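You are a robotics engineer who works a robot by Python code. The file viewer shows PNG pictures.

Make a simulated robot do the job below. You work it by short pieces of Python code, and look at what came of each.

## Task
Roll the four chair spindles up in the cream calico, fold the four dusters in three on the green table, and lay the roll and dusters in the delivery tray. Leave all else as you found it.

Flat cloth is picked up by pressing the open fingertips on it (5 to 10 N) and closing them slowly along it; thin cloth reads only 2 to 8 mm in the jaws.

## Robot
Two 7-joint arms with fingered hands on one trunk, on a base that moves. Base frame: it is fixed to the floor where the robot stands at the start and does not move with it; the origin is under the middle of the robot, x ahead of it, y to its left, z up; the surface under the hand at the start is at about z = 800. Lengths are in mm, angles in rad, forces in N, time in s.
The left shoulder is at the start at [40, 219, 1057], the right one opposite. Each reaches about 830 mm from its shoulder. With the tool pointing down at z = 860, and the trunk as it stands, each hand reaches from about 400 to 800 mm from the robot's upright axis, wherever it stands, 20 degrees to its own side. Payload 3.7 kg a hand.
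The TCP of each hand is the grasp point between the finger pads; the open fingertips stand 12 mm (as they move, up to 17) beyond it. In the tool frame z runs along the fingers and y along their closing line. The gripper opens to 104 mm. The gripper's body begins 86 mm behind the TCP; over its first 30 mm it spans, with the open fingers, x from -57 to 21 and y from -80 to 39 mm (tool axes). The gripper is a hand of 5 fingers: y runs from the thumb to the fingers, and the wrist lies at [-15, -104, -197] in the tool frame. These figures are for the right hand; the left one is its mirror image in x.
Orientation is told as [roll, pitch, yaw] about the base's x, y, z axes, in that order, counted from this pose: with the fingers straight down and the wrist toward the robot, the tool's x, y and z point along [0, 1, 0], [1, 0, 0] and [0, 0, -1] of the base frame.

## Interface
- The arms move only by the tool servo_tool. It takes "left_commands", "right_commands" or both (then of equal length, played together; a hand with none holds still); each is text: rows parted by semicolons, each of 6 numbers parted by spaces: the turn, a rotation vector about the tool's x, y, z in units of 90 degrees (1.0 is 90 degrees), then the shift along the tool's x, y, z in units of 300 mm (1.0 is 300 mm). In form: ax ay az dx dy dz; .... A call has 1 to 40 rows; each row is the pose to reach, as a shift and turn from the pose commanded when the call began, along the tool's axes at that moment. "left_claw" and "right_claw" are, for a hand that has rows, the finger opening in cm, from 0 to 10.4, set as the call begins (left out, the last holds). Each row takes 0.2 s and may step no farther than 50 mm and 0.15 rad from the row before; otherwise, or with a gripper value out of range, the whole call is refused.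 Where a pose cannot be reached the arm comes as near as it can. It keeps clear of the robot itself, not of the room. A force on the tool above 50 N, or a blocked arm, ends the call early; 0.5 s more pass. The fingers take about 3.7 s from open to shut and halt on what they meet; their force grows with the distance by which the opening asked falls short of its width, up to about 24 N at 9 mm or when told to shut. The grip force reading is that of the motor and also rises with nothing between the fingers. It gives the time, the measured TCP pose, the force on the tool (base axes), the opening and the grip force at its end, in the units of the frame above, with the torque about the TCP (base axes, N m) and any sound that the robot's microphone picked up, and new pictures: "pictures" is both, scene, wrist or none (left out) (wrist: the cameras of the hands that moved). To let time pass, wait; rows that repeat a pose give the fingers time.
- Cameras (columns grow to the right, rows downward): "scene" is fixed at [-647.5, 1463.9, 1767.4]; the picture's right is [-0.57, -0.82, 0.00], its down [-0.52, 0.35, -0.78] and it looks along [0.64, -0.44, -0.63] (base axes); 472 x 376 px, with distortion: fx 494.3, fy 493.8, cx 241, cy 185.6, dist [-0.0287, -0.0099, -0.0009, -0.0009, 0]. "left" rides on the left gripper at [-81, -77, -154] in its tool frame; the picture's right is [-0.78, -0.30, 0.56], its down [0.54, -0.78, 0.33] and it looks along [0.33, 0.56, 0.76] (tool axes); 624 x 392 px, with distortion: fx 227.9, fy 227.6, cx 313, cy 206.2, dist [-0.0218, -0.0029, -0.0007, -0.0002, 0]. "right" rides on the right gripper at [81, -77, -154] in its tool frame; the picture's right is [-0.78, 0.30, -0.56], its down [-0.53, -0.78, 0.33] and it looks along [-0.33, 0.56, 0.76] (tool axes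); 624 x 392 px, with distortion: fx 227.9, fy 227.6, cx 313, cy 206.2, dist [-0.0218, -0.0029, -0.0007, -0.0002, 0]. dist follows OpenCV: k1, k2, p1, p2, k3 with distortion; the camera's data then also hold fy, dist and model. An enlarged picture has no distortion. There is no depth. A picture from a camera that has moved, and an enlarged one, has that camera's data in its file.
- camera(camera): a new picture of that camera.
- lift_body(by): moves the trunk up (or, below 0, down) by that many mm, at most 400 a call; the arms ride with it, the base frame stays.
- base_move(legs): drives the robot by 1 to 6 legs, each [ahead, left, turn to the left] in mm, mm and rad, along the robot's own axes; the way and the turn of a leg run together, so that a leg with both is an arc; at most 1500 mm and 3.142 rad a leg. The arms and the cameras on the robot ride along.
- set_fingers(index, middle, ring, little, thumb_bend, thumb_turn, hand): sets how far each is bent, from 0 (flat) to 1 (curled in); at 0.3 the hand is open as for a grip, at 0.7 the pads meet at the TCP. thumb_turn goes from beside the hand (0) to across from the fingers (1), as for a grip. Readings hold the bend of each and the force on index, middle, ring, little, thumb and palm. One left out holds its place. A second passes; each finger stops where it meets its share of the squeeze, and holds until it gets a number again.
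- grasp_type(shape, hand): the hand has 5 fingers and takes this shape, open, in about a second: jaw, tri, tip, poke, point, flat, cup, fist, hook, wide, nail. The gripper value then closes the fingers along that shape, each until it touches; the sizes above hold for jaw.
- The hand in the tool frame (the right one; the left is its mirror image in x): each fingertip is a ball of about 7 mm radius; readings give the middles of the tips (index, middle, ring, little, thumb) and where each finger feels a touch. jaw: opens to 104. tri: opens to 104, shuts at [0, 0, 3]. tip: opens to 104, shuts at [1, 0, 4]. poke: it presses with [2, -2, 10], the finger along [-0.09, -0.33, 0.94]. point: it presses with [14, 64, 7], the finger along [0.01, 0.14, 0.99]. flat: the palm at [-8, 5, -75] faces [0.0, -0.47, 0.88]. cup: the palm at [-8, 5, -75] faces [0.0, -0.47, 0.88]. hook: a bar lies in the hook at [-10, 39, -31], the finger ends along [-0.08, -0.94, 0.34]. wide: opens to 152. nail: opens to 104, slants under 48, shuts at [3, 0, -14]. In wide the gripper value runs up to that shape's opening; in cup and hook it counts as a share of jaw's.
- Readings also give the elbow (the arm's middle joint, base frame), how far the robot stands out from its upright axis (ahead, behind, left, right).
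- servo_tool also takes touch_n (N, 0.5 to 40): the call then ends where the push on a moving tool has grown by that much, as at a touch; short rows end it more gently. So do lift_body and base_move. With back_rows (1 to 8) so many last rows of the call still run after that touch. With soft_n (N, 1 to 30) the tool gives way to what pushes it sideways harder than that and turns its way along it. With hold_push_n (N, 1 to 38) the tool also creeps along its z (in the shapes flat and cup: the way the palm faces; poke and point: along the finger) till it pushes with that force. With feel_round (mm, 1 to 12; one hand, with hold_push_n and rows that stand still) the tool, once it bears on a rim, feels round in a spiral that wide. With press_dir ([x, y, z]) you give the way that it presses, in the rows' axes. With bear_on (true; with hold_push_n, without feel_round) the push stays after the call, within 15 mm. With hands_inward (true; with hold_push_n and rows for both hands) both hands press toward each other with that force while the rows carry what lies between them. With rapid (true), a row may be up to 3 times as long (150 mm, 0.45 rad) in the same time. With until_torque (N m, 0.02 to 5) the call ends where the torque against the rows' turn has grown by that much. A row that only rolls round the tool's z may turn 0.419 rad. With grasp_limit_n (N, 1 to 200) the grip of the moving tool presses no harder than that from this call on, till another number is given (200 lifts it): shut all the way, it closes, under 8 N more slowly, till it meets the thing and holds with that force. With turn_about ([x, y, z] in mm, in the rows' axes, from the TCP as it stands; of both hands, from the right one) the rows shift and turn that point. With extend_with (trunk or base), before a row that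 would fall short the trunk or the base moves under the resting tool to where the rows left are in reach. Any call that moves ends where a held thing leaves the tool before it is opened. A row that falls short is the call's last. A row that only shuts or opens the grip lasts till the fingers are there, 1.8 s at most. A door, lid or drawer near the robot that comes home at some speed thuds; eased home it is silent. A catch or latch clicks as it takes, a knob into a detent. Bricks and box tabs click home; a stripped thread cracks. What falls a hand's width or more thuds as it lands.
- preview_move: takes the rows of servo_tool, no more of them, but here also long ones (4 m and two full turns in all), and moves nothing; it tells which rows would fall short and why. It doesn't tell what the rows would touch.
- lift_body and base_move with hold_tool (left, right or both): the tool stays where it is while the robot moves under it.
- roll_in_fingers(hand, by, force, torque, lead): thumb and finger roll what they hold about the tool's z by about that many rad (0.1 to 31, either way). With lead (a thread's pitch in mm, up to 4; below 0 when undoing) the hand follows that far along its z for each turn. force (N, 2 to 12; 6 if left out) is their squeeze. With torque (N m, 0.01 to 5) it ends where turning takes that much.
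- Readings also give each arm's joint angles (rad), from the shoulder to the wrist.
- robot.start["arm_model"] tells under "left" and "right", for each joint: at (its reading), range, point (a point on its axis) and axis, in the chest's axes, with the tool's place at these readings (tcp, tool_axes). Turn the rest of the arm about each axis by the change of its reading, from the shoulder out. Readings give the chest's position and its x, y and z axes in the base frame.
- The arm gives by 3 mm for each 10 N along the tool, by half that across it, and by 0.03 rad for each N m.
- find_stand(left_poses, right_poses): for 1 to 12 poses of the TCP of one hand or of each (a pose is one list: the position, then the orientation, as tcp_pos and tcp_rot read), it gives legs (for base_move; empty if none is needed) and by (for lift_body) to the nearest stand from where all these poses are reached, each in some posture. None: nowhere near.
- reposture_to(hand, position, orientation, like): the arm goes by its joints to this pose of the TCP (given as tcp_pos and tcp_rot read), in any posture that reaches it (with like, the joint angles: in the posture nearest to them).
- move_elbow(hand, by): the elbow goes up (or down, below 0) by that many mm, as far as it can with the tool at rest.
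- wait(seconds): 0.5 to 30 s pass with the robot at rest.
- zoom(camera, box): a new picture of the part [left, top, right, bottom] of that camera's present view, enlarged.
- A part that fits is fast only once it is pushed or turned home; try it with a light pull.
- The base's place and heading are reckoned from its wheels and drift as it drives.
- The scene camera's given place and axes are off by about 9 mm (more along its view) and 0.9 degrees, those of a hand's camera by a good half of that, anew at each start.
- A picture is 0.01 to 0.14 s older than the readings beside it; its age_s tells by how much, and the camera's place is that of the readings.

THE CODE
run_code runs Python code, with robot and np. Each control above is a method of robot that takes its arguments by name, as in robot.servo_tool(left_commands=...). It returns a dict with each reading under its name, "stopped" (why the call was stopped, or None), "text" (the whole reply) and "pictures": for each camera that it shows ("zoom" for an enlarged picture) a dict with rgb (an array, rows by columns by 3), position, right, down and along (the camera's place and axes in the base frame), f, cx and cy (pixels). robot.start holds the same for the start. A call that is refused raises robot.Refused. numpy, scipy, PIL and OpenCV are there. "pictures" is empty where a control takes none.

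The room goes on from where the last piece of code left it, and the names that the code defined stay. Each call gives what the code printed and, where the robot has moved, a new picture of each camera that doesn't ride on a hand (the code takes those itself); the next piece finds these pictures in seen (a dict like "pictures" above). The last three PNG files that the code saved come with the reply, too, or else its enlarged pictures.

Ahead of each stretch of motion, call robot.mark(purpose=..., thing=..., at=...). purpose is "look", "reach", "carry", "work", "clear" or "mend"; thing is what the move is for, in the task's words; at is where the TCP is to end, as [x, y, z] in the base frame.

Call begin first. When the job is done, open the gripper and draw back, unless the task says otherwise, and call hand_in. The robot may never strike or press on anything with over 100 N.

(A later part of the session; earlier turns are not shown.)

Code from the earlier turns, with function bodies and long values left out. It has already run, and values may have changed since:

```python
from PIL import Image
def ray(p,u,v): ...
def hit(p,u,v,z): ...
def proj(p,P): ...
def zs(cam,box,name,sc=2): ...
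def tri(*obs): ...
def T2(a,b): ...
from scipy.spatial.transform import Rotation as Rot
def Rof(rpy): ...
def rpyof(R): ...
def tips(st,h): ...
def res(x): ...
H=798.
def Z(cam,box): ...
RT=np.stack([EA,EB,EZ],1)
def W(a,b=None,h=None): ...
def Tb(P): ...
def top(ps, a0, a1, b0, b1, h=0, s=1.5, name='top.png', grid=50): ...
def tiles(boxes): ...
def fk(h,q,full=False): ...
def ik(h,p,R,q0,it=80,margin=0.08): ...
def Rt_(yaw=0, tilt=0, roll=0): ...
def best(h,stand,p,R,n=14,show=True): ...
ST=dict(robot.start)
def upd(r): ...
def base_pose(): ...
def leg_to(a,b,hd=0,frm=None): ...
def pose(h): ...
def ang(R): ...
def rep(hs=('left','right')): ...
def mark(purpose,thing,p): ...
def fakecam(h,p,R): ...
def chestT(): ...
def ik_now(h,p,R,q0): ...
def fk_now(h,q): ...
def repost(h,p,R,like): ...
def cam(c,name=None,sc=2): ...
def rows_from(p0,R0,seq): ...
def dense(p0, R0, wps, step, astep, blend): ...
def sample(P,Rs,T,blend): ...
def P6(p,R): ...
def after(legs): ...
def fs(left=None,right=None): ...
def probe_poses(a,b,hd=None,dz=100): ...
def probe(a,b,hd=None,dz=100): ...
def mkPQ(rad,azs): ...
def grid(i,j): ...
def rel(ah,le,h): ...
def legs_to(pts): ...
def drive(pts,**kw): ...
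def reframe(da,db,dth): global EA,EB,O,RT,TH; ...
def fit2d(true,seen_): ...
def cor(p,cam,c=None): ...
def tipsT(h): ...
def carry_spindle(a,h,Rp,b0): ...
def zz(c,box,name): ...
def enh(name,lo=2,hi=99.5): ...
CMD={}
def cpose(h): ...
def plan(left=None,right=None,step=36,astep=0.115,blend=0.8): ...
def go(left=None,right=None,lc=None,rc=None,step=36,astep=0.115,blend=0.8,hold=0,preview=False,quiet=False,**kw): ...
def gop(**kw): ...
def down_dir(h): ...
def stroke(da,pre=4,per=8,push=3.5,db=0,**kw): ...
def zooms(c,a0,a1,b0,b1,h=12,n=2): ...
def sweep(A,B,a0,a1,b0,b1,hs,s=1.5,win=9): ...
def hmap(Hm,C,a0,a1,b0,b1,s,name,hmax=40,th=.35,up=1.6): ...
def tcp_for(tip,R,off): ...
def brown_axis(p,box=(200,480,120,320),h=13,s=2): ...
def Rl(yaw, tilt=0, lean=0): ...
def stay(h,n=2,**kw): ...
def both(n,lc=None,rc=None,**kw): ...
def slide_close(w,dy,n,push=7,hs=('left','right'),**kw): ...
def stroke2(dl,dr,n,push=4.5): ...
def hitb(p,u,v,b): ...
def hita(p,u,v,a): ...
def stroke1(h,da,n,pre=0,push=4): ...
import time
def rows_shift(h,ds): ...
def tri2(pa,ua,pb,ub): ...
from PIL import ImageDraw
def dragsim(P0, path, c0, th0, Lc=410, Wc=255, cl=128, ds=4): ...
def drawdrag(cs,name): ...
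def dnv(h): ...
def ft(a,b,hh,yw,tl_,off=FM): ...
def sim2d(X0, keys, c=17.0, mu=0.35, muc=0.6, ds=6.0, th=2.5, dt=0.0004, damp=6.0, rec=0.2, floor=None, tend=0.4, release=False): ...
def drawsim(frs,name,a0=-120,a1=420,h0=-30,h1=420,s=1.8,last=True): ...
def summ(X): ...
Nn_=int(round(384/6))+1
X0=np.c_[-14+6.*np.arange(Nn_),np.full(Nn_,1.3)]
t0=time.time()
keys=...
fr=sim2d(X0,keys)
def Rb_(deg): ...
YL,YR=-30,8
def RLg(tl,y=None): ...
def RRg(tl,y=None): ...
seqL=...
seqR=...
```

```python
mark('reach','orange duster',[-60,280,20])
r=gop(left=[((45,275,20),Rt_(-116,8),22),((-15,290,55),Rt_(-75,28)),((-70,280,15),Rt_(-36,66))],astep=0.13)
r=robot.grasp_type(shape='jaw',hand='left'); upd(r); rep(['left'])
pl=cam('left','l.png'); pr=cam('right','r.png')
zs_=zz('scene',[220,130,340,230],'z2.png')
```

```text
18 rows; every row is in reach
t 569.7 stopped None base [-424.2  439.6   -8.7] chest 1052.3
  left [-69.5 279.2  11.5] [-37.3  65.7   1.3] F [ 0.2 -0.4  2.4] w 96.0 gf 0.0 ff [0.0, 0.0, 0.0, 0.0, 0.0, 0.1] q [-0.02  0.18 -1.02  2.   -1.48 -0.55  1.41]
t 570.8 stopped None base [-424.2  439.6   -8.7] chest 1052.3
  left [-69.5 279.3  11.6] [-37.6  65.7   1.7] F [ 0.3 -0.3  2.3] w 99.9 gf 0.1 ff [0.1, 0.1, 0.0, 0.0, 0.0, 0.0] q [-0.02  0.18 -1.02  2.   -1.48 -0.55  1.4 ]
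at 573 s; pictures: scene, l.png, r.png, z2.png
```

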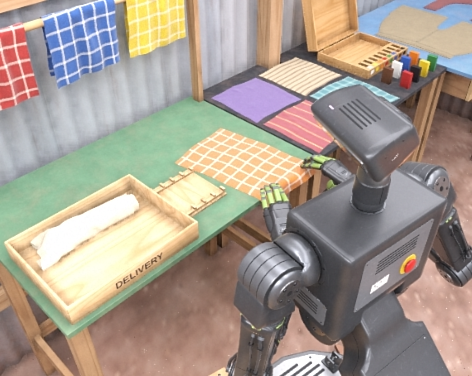

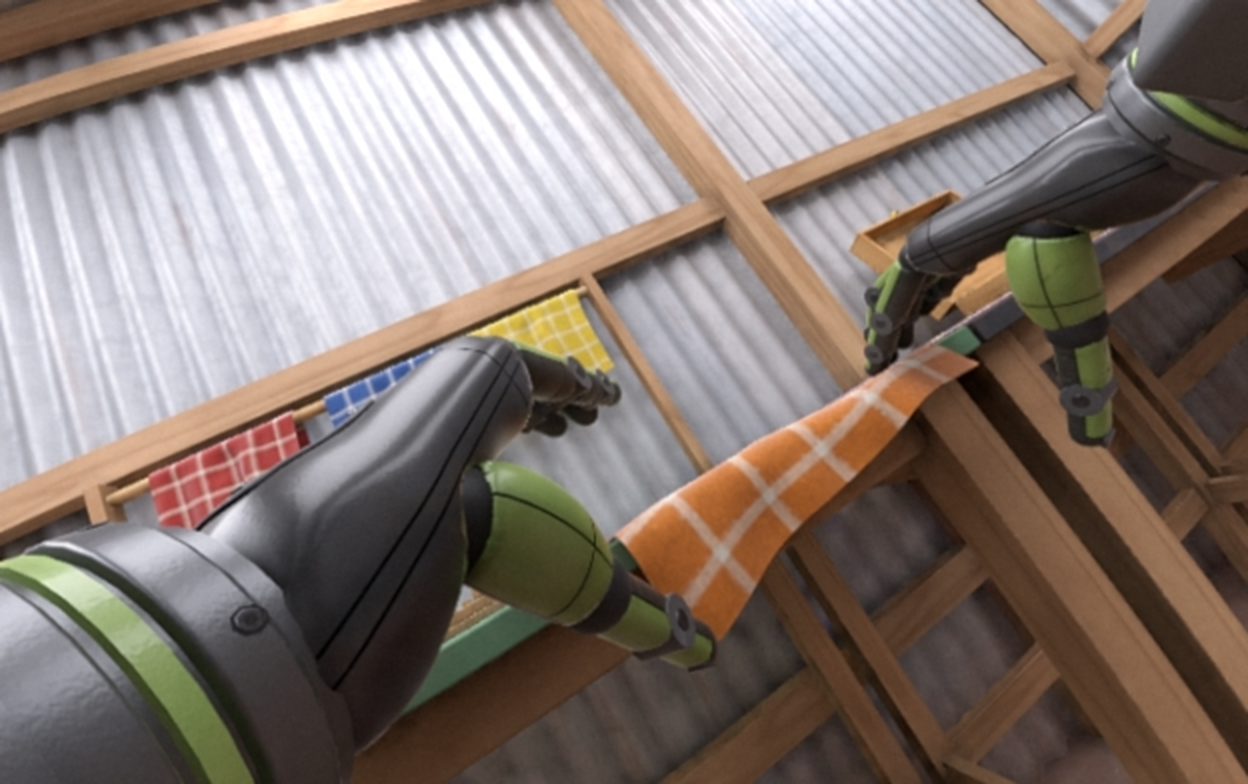

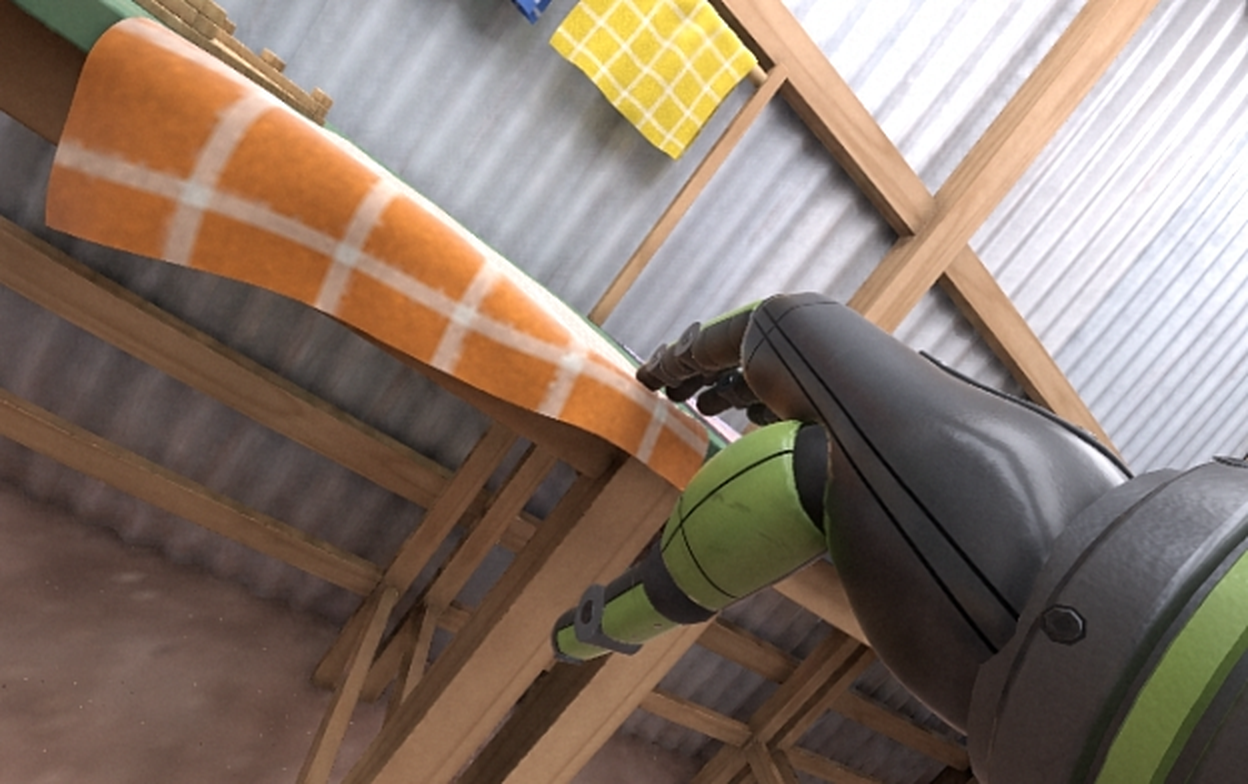

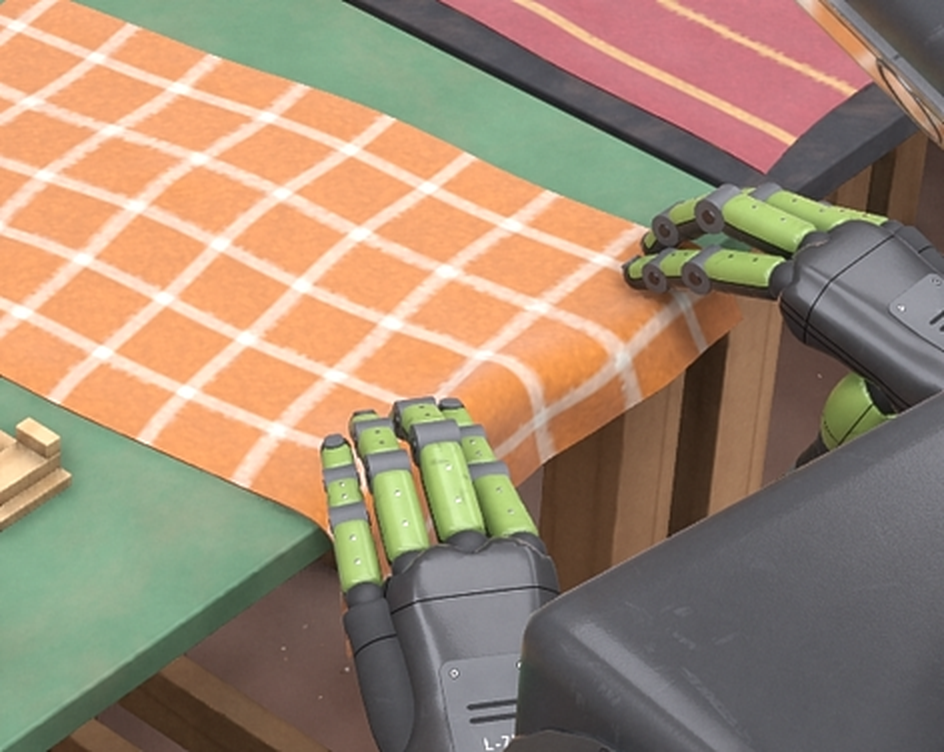

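```python
for nm,a_,b_ in [('s1',(752,594),(177,264)),('s2',(795,530),(325,311)),('s3',(848,478),(442,369)),('s4',(897,427),(548,415)),('s5',(945,385),(642,460)),('B',(977,365),(684,490)),('x1',(724,553),(197,193)),('x5',(915,365),(663,405))]:
    print(nm,tri2(pl,a_,pr,b_))
print('table corner',np.round(hita(pl,968/2,327/2,0)),np.round(hita(pl,980/2,342/2,0)))
print('left thumb tip in right/left',np.round(tipsT('left')[4]),np.round(tipsT('right')[4]),'right thumb seen from left cam', np.round(hitb(pl,1091/2,432/2,75.5)))
print(np.round(hitb(pl,878/2,362/2,81.5)),np.round(tipsT('right')[0]))
```

```text
s1 (array([-26., 243., -53.]), 2.9)
s2 (array([-20., 202., -41.]), 2.4)
s3 (array([-23., 158., -35.]), 1.5)
s4 (array([-30., 117., -27.]), 1.9)
s5 (array([-35.,  76., -21.]), 3.9)
B (array([-43.,  57., -21.]), 4.8)
x1 (array([-30., 245., -28.]), 3.3)
x5 (array([-34.,  83.,  -0.]), 7.7)
table corner [  0. -14.  -3.] [  0. -14. -17.]
left thumb tip in right/left [-88. 286. -40.] [-78.  76. -74.] right thumb seen from left cam [-84.  76. -73.]
[-12.  82.  10.] [ 2. 82.  6.]
at 573 s; pictures: none, as the robot has not moved
```

```python
mark('reach','orange duster',[-8,160,-10])
r=gop(left=[((-48,262,-20),RLg(85)),((-4,244,-22),RLg(85),14)],
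      right=[((-38,74,-12),RRg(66)),((-24,73,-3),RRg(85)),((-9,74,2),RRg(85),8)],lc=80,rc=80)
print(np.round(tipsT('left'),1)); print(np.round(tipsT('right'),1))
pl=cam('left','l.png'); pr=cam('right','r.png')
```

```text
10 rows; every row is in reach
t 575.6 stopped None base [-424.3  439.6   -8.7] chest 1052.4
  left [ -3.3 243.7 -25.3] [-36.6  84.9   7. ] F [ 0.8 -0.5  3.2] w 81.1 gf 0.1 ff [0.0, 0.1, 0.0, 0.1, 0.0, 0.1] q [ 0.28  0.05 -1.19  1.35 -2.1  -1.01  2.2 ]
  right [-8.7 73.4 -1.2] [ 4.7 84.2  3.3] F [0.3 0.1 2.3] w 80.2 gf 0.1 ff [0.1, 0.0, 0.0, 0.1, 0.1, 0.1] q [-0.19  0.79 -0.32  1.66  0.71  0.89 -0.01]
[[  0.9 234.4  20.7]
 [  8.9 248.8  21.9]
 [ 13.2 265.4  22.4]
 [  8.9 283.3  21.5]
 [ -4.4 244.4 -72.3]]
[[ -1.6  80.7  45.5]
 [  1.9  63.6  44.9]
 [  0.2  45.2  45.7]
 [-12.1  29.5  48.2]
 [ -9.6  73.  -49.5]]
at 576 s; pictures: scene, l.png, r.png
```

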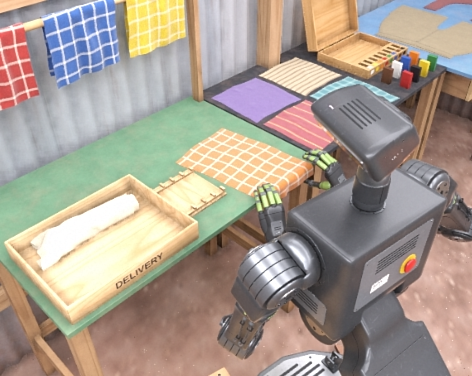

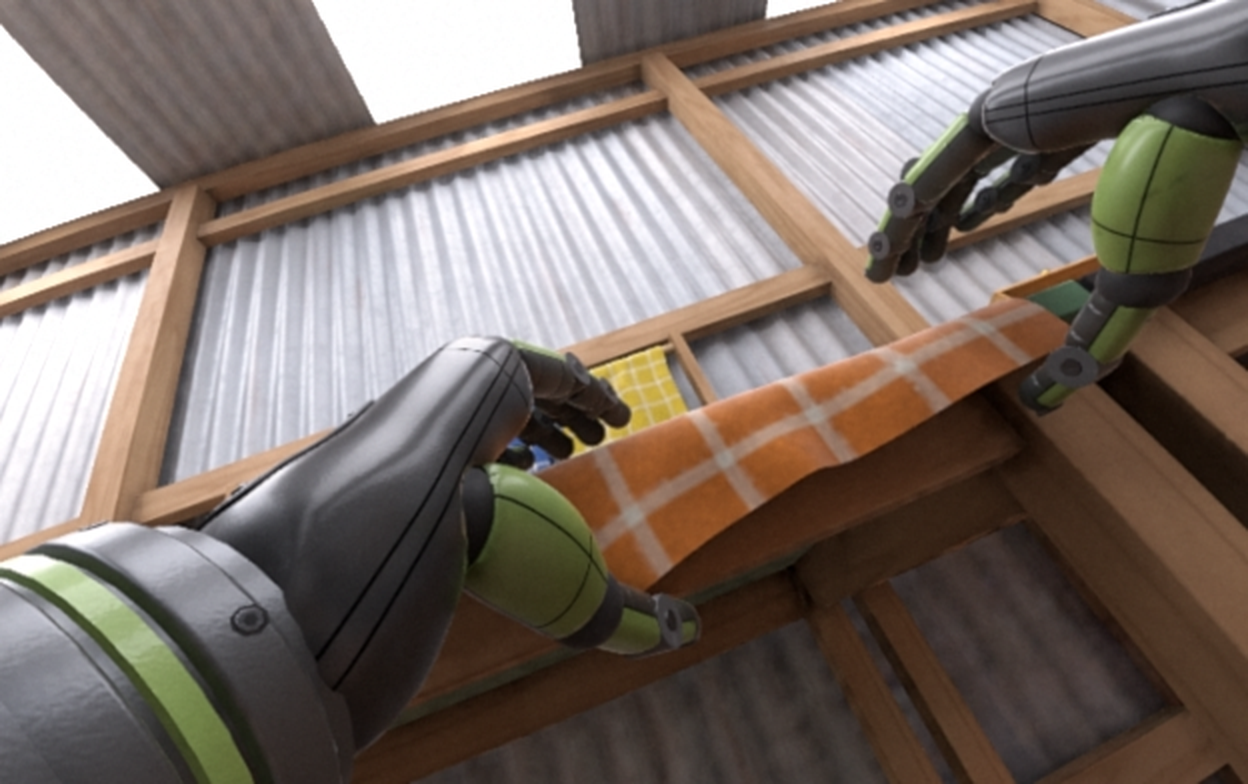

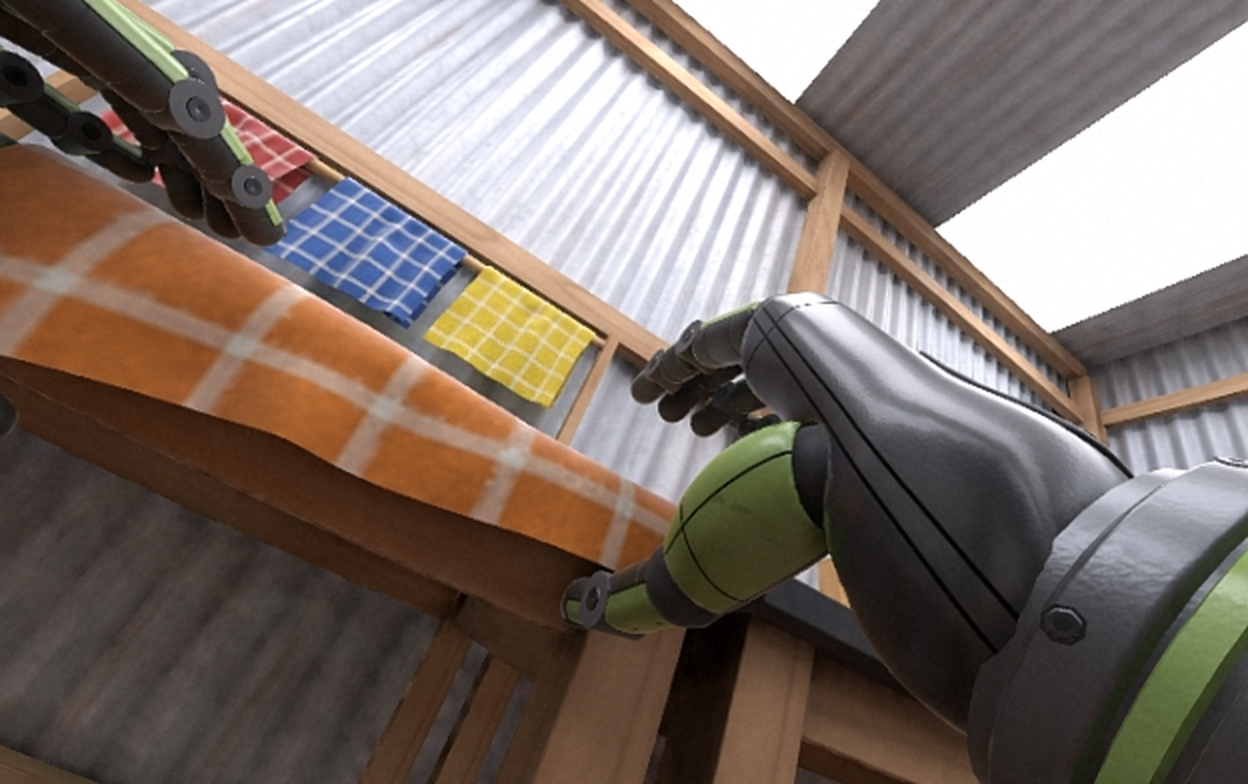

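```python
print({k:(type(v),len(v)) for k,v in CMD.items()})
def interp_keys(p0,R0,keys):
    # keys: [(n_rows,p,R)], linear per segment
    out=[]; p_,R_=np.array(p0,float),R0
    for n,p1,R1 in keys:
        p1=np.array(p1,float); rv=Rot.from_matrix(R_.T@R1).as_rotvec()
        for i in range(1,n+1):
            out.append((p_+(p1-p_)*i/n,R_@Rot.from_rotvec(rv*i/n).as_matrix()))
        p_,R_=p1,R1
    return out
def gok(left=None,right=None,lc=None,rc=None,preview=False,quiet=False,**kw):
    seqs={}
    for h_,k in (('left',left),('right',right)):
        if k is not None:
            p0,R0=cpose(h_); seqs[h_]=(p0,R0,interp_keys(p0,R0,k))
    n=max(len(s[2]) for s in seqs.values()); args={}
    for h_,(p0,R0,s) in seqs.items():
        s=s+[s[-1]]*(n-len(s))
        args[h_+'_commands']='; '.join(' '.join('%.5f'%x for x in np.r_[Rot.from_matrix(R0.T@R_).as_rotvec()/(np.pi/2),R0.T@(p_-p0)/300]) for p_,R_ in s)
    if preview:
        t_=robot.preview_move(**args)['text']; print(n,'rows',[l for l in t_.split('\n') if 'row' in l or 'reach' in l]); return t_
    if lc is not None: args['left_claw']=lc/10
    if rc is not None: args['right_claw']=rc/10
    r=robot.servo_tool(**args,**kw); upd(r)
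    for h_,(p0,R0,s) in seqs.items():
        if r['stopped'] or 'hold_push_n' in kw or 'short by' in r['text']: CMD.pop(h_,None)
        else: CMD[h_]=s[-1]
    if not quiet: rep(list(seqs))
    ex=[l for l in r['text'].split('\n') if l.startswith('heard') or 'short' in l]
    if ex: print(ex)
    return r
print(cpose('left')[0],cpose('right')[0])
r=gok(left=[(2,(-5,244,-5),RLg(85)),(3,(-16,246,3),RLg(85)),(4,(-26,248,7),RLg(85)),(7,(-26,248,7),RLg(85))],
      right=[(6,(-15,74,6),RRg(85))],lc=0,rc=0,grasp_limit_n=12)
print(np.round(tipsT('left'),1)); print(np.round(tipsT('right'),1))
zl=zz('left',[220,110,560,330],'z1.png'); zr_=zz('right',[20,60,400,330],'z3.png')
zs_=zz('scene',[220,130,340,230],'z2.png')
```

```text
{'left': (<class 'tuple'>, 2), 'right': (<class 'tuple'>, 2)}
[ -4. 244. -22.] [-9. 74.  2.]
t 579.2 stopped None base [-424.2  439.6   -8.7] chest 1052.5
  left [-26.  247.    4.8] [-38.4  84.9   8.7] F [-0.3 -0.6  5.6] w 0.0 gf 10.4 ff [0.0, 0.0, 0.0, 0.0, 0.1, 0.1] q [ 0.23  0.08 -1.18  1.52 -2.07 -0.95  2.07]
  right [-15.4  72.9   4. ] [ 5.5 84.5  2.3] F [-0.6  0.1  6.1] w 0.0 gf 12.2 ff [0.1, 0.1, 0.1, 0.0, 0.2, 0.0] q [-0.22  0.8  -0.3   1.68  0.72  0.89 -0.02]
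[[-25.4 239.4   6.5]
 [-17.3 254.    6.1]
 [-11.  271.1   6.8]
 [-12.9 288.8  49.5]
 [-23.7 246.1  -4.2]]
[[-12.4  80.8   6.9]
 [ -7.6  62.7   8.2]
 [-11.7  45.2   3.8]
 [-21.6  28.4   6.9]
 [-12.5  71.6  -4. ]]
at 580 s; pictures: scene, z1.png, z3.png, z2.png
```

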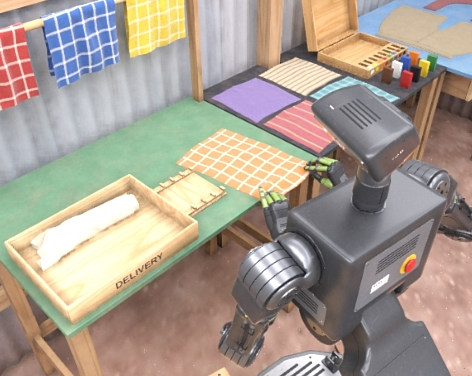

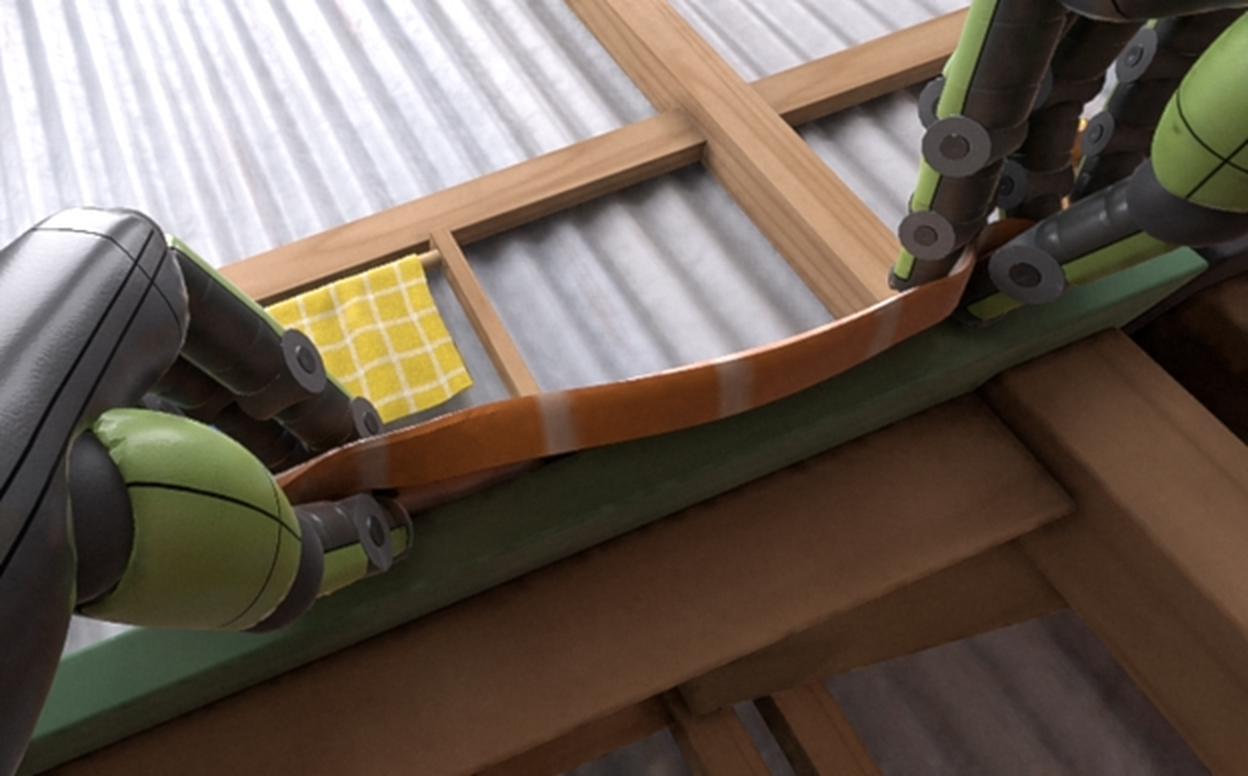

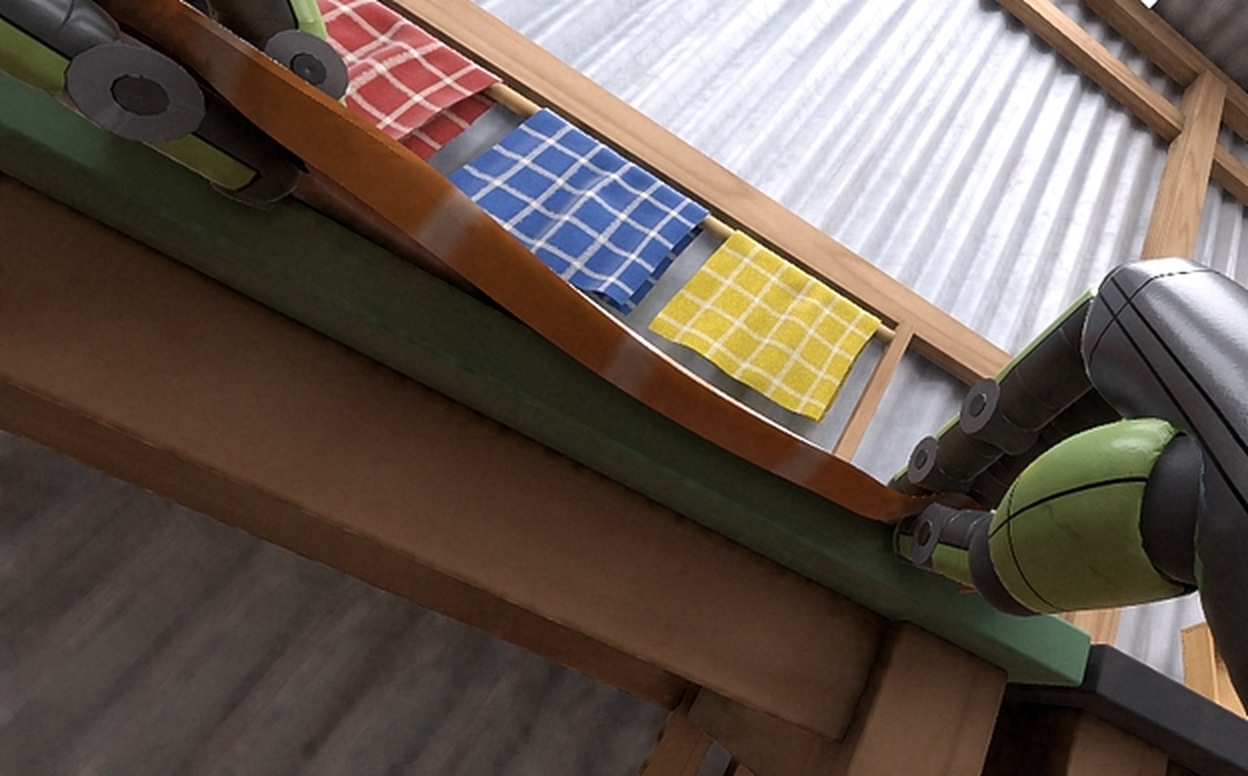

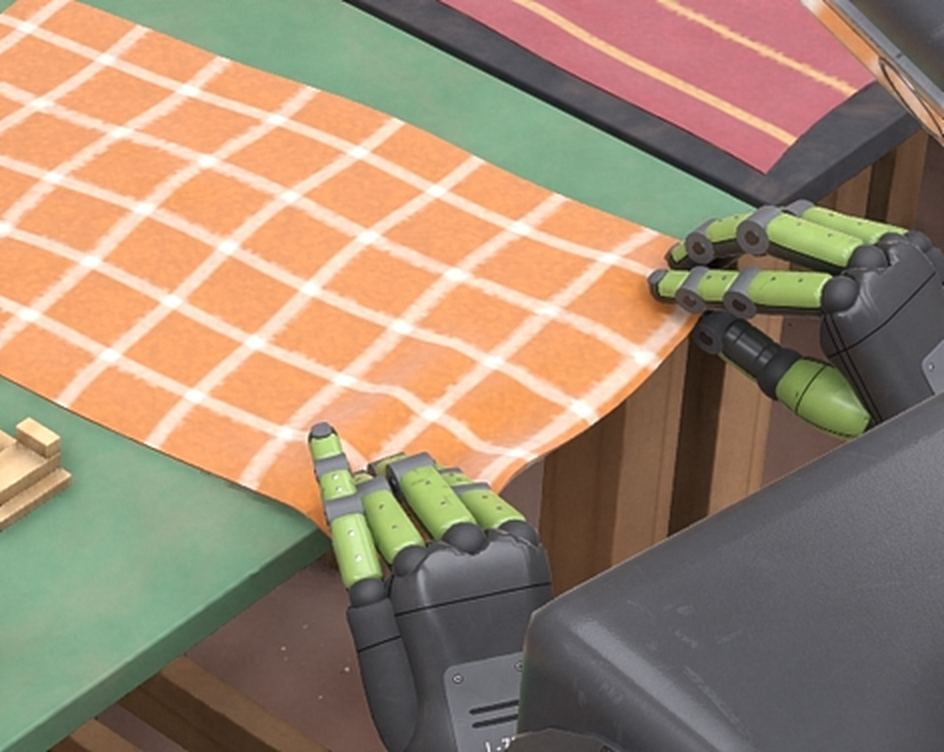

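```python
def summ2(X,dep=28):
    dx=np.diff(X[:,0]); ext=[(round(X[i,0]),round(X[i,1])) for i in range(1,len(dx)) if dx[i]*dx[i-1]<0 and X[i,1]<40]
    return 'pinch',np.round(X[0]).tolist(),'folds',ext,'end',round(X[-1,0])
def plait(h1=270,a1=-35,a2=170,h2=118,a3=55,**kw):
    n_=int(round(375/6.25))+1
    X0=np.c_[-14+6.25*np.arange(n_),np.full(n_,1.3)]
    keys=[(0,-14,1.5,85),(0.6,-28,80,55),(1.8,a1,h1,35),(2.2,a1,h1,35),(2.8,a1+90,h1-14,30),(3.8,a2,h2,35),(4.2,a2,h2,35),(4.7,a2-60,h2-18,42),(5.5,a3,30,50)]
    fr=sim2d(X0,keys,ds=6.25,**kw)
    return fr
for kw in [dict(),dict(c=14),dict(c=20),dict(mu=0.25),dict(mu=0.5),dict(h2=125),dict(a2=185)]:
    fr=plait(**kw); print(kw,summ2(fr[11])[-2:],summ2(fr[21])[2:],summ2(fr[-1]))
r=gok(left=[(4,(-36,250,80),RLg(57)),(6,(-38,250,262),RLg(35))],right=[(4,(-28,73,84),RRg(57)),(6,(-35,73,270),RRg(35))],preview=True)
```

```text
{} ('end', 141) ('folds', [(19, 8)], 'end', 141) ('pinch', [55.0, 30.0], 'folds', [(149, 13), (19, 8)], 'end', 141)
{'c': 14} ('end', 140) ('folds', [(17, 6)], 'end', 140) ('pinch', [55.0, 30.0], 'folds', [(149, 12), (18, 7)], 'end', 140)
{'c': 20} ('end', 142) ('folds', [(20, 9)], 'end', 142) ('pinch', [55.0, 30.0], 'folds', [(148, 15), (20, 9)], 'end', 142)
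{'mu': 0.25} ('end', 132) ('folds', [(15, 6)], 'end', 132) ('pinch', [55.0, 30.0], 'folds', [(149, 9), (15, 6)], 'end', 132)
{'mu': 0.5} ('end', 151) ('folds', [(23, 9)], 'end', 151) ('pinch', [55.0, 30.0], 'folds', [(149, 13), (24, 9)], 'end', 151)
{'h2': 125} ('end', 141) ('folds', [(21, 10)], 'end', 141) ('pinch', [55.0, 30.0], 'folds', [(151, 9), (21, 10)], 'end', 141)
{'a2': 185} ('end', 141) ('folds', [(24, 12)], 'end', 141) ('pinch', [55.0, 30.0], 'folds', [(153, 11), (24, 12)], 'end', 141)
10 rows ['left hand would fall short: row 4, 5, 6, 7, 8, 9, 10 (row 4: the arm is stretched; short by 133.0 mm and 0.07 rad; no clear posture reaches the last pose from here; with extend_with the robot looks for a place from which the rows are in reach)', "right hand would fall short: row 4, 5, 6, 7, 8, 9, 10 (row 4: the arm would meet the robot's body; short by 241.0 mm and 0.122 rad; no clear posture reaches the last pose from here; with extend_with the robot looks for a place from which the rows are in reach)"]
at 580 s; pictures: scene
```

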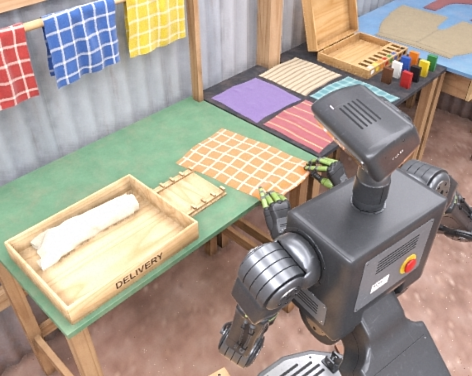

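```python
print(cpose('left'),pose('left')); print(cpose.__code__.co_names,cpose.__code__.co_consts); print(CMD)
import dis; dis.dis(cpose)
```

```text
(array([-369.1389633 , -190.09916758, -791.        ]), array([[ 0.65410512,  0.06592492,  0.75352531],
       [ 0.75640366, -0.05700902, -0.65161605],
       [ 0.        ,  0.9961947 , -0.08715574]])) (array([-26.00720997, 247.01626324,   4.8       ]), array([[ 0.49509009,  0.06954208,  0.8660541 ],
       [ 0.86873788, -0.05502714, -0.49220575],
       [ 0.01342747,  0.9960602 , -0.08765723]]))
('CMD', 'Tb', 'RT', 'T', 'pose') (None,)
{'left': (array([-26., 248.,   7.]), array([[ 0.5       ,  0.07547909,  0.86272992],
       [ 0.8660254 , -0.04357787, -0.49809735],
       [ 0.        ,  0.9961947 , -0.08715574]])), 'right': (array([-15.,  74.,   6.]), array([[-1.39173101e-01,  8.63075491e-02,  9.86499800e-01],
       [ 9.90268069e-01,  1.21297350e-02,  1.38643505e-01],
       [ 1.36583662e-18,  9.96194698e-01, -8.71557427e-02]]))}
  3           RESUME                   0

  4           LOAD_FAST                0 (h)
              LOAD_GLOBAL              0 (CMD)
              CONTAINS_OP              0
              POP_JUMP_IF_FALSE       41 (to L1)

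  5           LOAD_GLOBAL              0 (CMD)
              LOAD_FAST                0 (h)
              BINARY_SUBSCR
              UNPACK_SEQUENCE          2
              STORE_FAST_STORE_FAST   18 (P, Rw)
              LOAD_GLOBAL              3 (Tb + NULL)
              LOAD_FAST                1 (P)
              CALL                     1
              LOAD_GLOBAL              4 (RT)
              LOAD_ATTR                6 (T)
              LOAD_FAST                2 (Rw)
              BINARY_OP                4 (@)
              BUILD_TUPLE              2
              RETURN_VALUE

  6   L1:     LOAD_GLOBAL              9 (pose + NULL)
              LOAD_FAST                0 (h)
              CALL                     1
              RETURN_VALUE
at 580 s; pictures: none, as the robot has not moved
```

```python
for h_ in ('left','right'):
    p_,R_=CMD[h_]; CMD[h_]=(W(*p_),RT@R_)
print(cpose('left')[0],cpose('right')[0])
def gok(left=None,right=None,lc=None,rc=None,preview=False,quiet=False,check=True,**kw):
    seqs={}
    for h_,k in (('left',left),('right',right)):
        if k is not None:
            p0,R0=cpose(h_); assert np.linalg.norm(p0-pose(h_)[0])<25
            seqs[h_]=(p0,R0,interp_keys(p0,R0,k))
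    n=max(len(s[2]) for s in seqs.values()); args={}
    for h_,(p0,R0,s) in seqs.items():
        s=s+[s[-1]]*(n-len(s))
        args[h_+'_commands']='; '.join(' '.join('%.5f'%x for x in np.r_[Rot.from_matrix(R0.T@R_).as_rotvec()/(np.pi/2),R0.T@(p_-p0)/300]) for p_,R_ in s)
    if preview or check:
        t_=robot.preview_move(**args)['text']; print(n,'rows',[l for l in t_.split('\n') if 'row' in l or 'reach' in l])
        if preview or 'fall short' in t_: return None
    if lc is not None: args['left_claw']=lc/10
    if rc is not None: args['right_claw']=rc/10
    r=robot.servo_tool(**args,**kw); upd(r)
    for h_,(p0,R0,s) in seqs.items():
        if r['stopped'] or 'hold_push_n' in kw or 'short by' in r['text']: CMD.pop(h_,None)
        else: CMD[h_]=(W(*s[-1][0]),RT@s[-1][1])
    if not quiet: rep(list(seqs))
    ex=[l for l in r['text'].split('\n') if l.startswith('heard') or 'short' in l]
    if ex: print(ex)
    return r
mark('work','orange duster: fold in three',[-30,160,270])
r=gop(left=[((-34,250,60),RLg(62),20),((-30,251,266),RLg(35),32)],right=[((-25,73,64),RRg(62),20),((-28,73,272),RRg(35),32)],hold=1)
pl=cam('left','l.png'); pr=cam('right','r.png')
zs_=zz('scene',[190,60,350,230],'z2.png')
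```

```text
[-26. 248.   7.] [-15.  74.   6.]
12 rows; every row is in reach
t 584.9 stopped None base [-424.3  439.6   -8.7] chest 1053.2
  left [-30.6 246.7 262.7] [ -3.7  35.9 -27.1] F [-0.3 -0.4  1. ] w 0.0 gf 11.9 ff [0.1, 0.0, 0.0, 0.0, 0.0, 0.0] q [ 1.41 -0.03 -1.16  2.11  0.18 -1.9   1.57]
  right [-25.1  71.9 268.9] [ 0.7 34.6  7.4] F [-0.6 -0.7  0.6] w 0.0 gf 5.5 ff [0.1, 0.0, 0.0, 0.1, 0.0, 0.1] q [ 0.52  1.16  0.19  2.26  1.19 -1.23  0.52]
at 585 s; pictures: scene, l.png, r.png, z2.png
```

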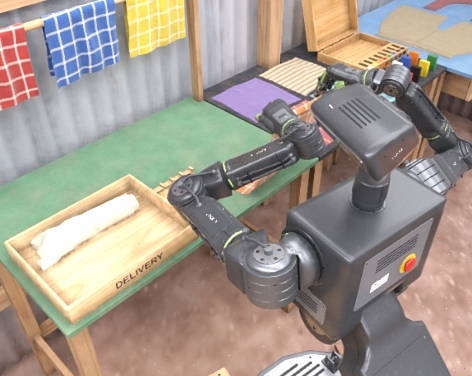

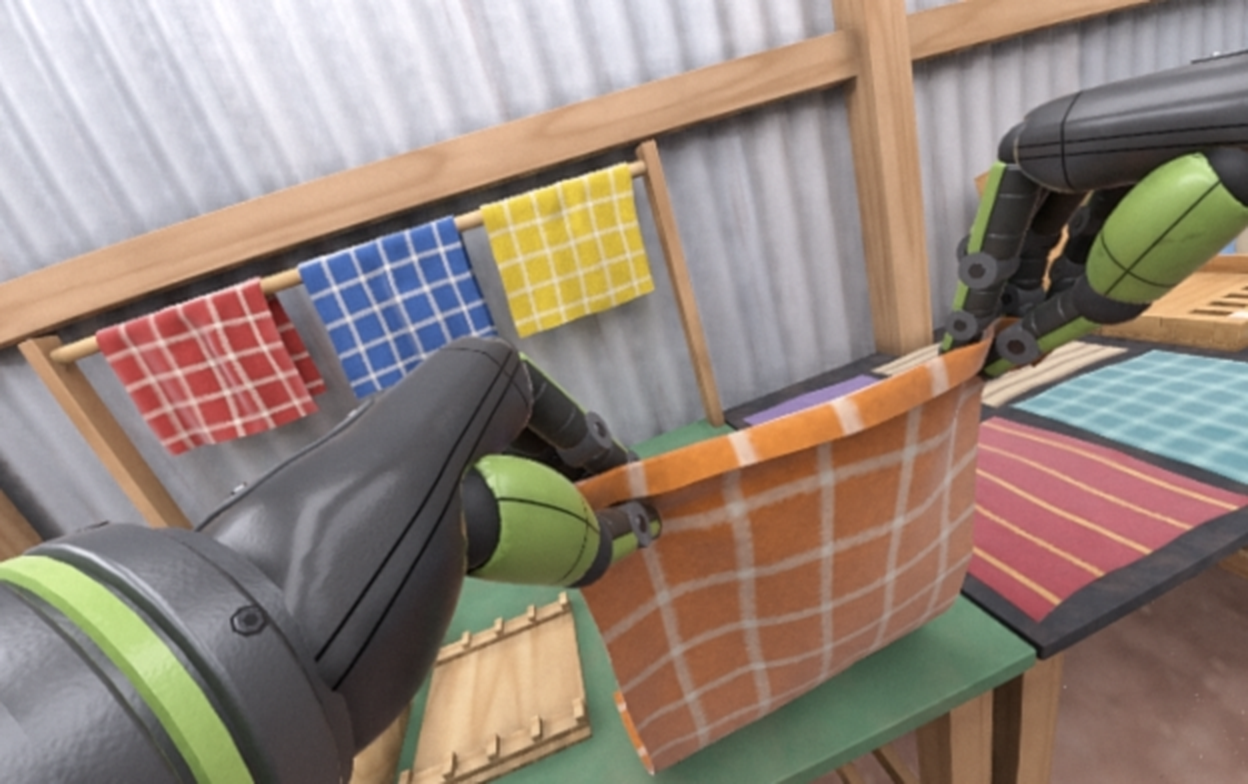

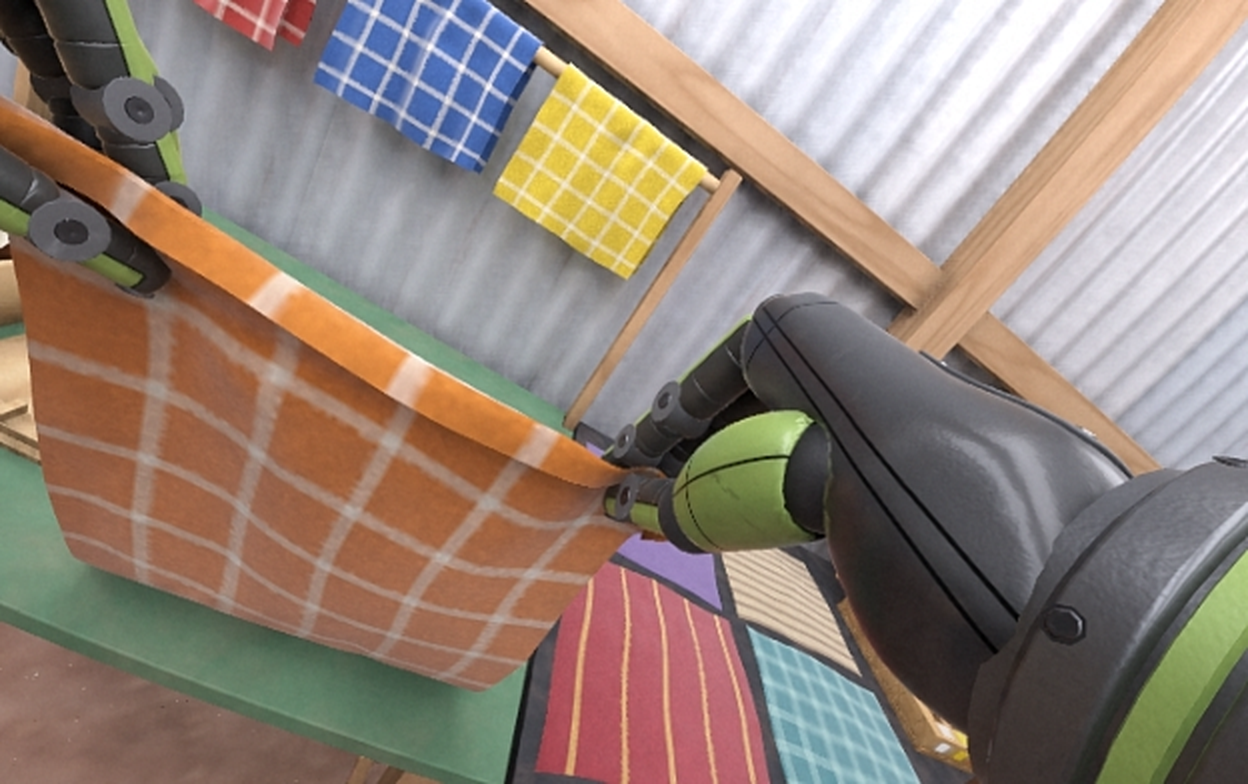

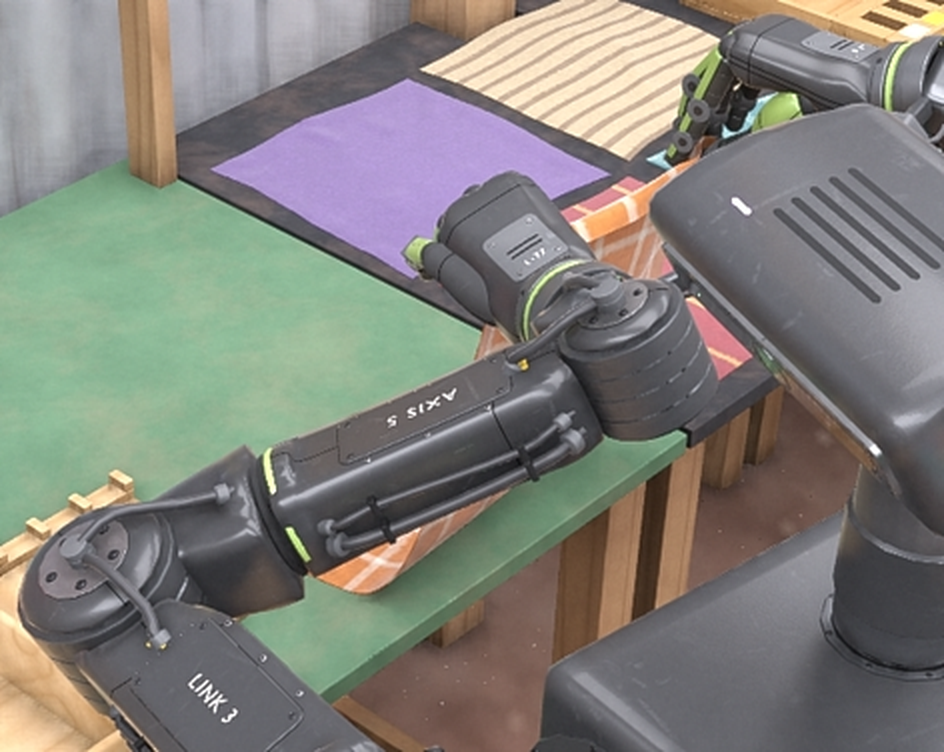

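```python
RailL=[zz('left',[30,120,190,240],'z1.png'),Z('left',[130,90,270,210]),Z('left',[220,65,350,180])]
RailR=[Z('right',[80,0,260,100]),Z('right',[230,15,380,150])]
zl=zz('left',[270,200,520,392],'z2.png')
print('far-left corner',np.round(Tb(hit(pl,617/2,692/2,H+2))))
for nm,a_,b_ in [('s1,c3',(659,589),(153,393)),('s1,c4',(678,655),(148,466)),('s2,c2',(739,508),(275,376)),('s2,c3',(750,578),(254,456)),('s3,c2',(825,467),(375,436)),('s4,c2',(916,414),(490,507)),('s4,c3',(902,518),(441,561))]:
    print(nm,tri2(pl,a_,pr,b_))
print(np.round(tipsT('left'),1)); print(np.round(tipsT('right'),1))
```

```text
far-left corner [119. 309.   2.]
s1,c3 (array([-19., 247., 205.]), 6.0)
s1,c4 (array([-12., 250., 156.]), 1.7)
s2,c2 (array([-31., 203., 242.]), 0.9)
s2,c3 (array([-24., 205., 198.]), 1.2)
s3,c2 (array([-37., 163., 246.]), 3.4)
s4,c2 (array([-42., 117., 250.]), 12.7)
s4,c3 (array([-25., 120., 192.]), 1.7)
[[-26.6 239.8 263.3]
 [-24.  253.7 256.9]
 [-22.9 270.9 252.9]
 [ -1.5 288.7 271.4]
 [-34.8 245.4 256.5]]
[[-20.3  80.  268.6]
 [-17.   62.3 265.2]
 [-22.8  44.2 266. ]
 [-26.8  27.4 275.5]
 [-28.2  71.3 261.5]]
at 585 s; pictures: z1.png, z2.png
```

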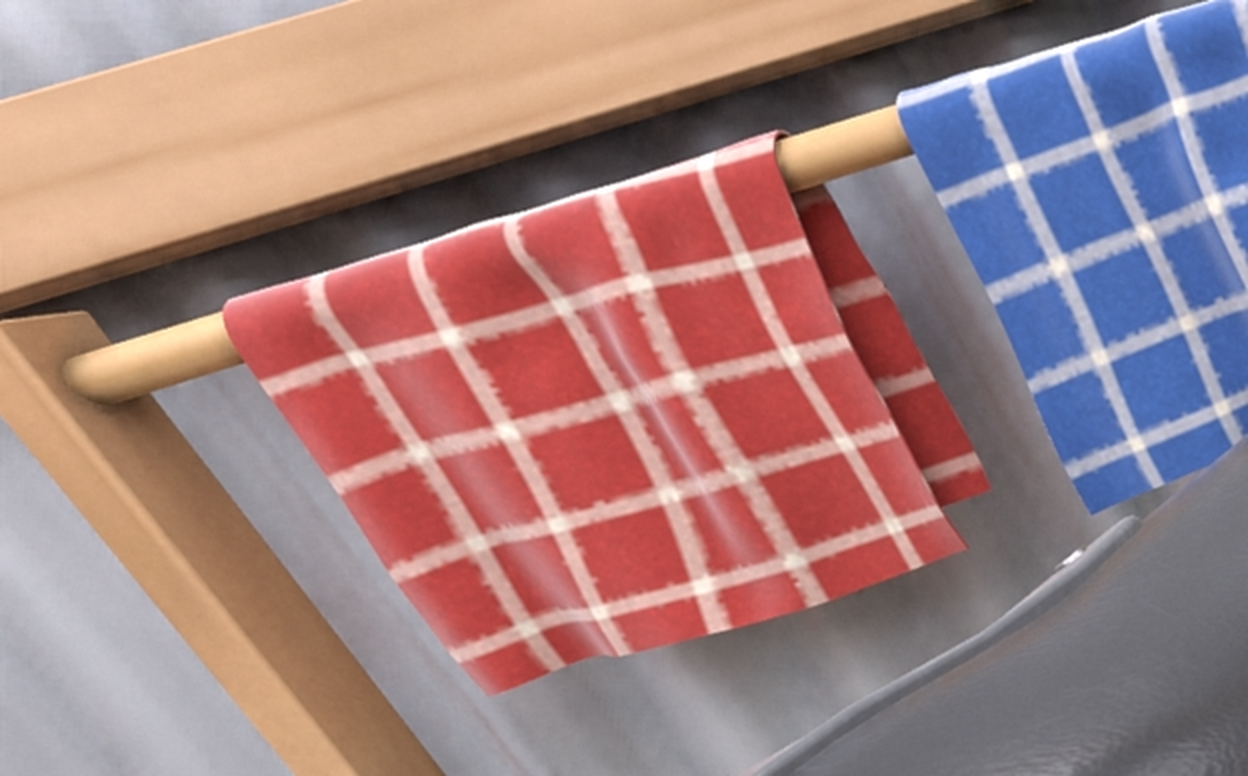

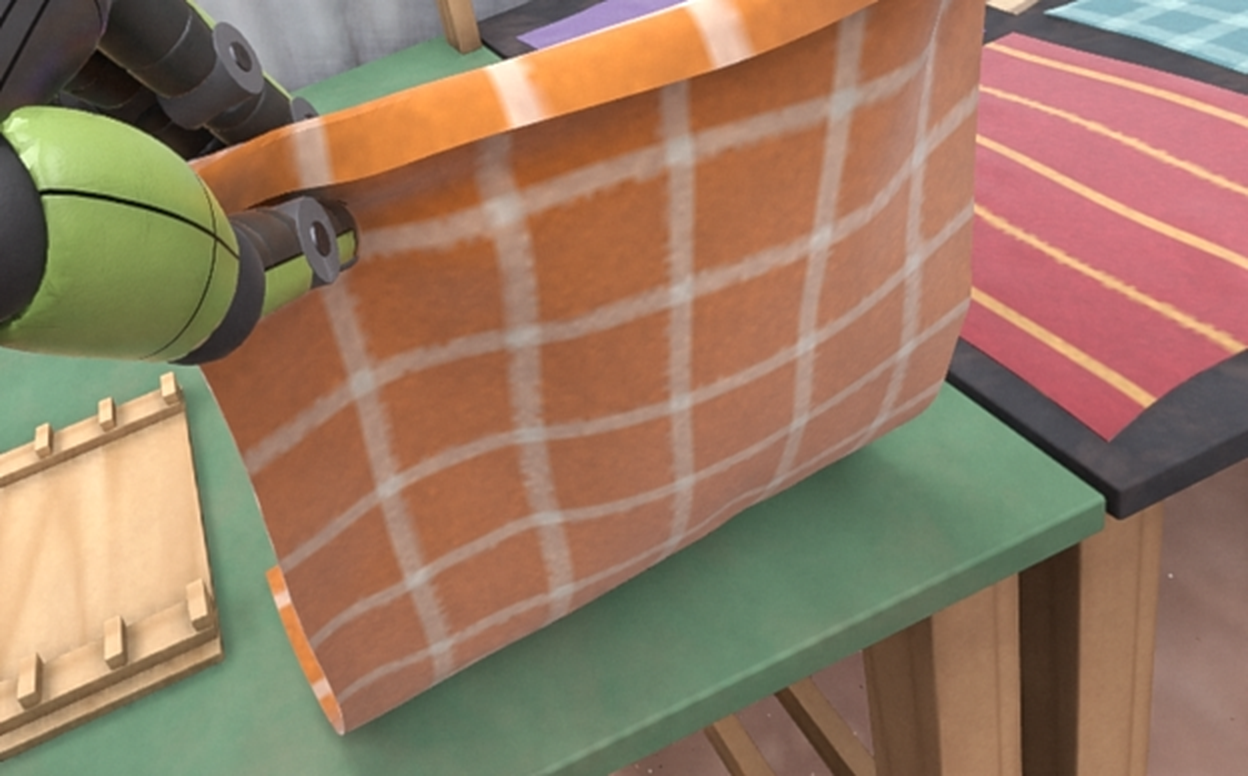

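```python
for nm,(u,v),hh in [('corner',(267,571),2),('stripe9',(276,599),2),('stripe8',(318,690),2),('turn',(341,735),6)]:
    print(nm,np.round(Tb(hit(zl,u/2,v/2,H+hh))))
print('rack near-right corner',np.round(Tb(hit(zl,221/2,661/2,H+0))),'table corner',np.round(Tb(hit(zl,1104/2,498/2,H))))
print('silhouette L cam',[np.round(Tb(hit(zl,u/2,v/2,H+12))).tolist() for u,v in [(345,735),(560,615),(770,495),(925,410)]])
print('silhouette R cam',[np.round(Tb(hit(pr,u/2,v/2,H+12))).tolist() for u,v in [(75,560),(225,612),(380,660),(484,690)]])
zr_=zz('right',[0,200,320,392],'z1.png')
zs2=zz('scene',[225,160,285,208],'z3.png')
```

```text
corner [120. 312.   2.]
stripe9 [104. 311.   2.]
stripe8 [ 60. 302.   2.]
turn [ 38. 297.   6.]
rack near-right corner [ 90. 340.   0.] table corner [1. 2. 0.]
silhouette L cam [[33.0, 295.0, 12.0], [39.0, 204.0, 12.0], [46.0, 105.0, 12.0], [50.0, 27.0, 12.0]]
silhouette R cam [[26.0, 307.0, 12.0], [32.0, 220.0, 12.0], [41.0, 117.0, 12.0], [49.0, 38.0, 12.0]]
at 585 s; pictures: z1.png, z3.png
```

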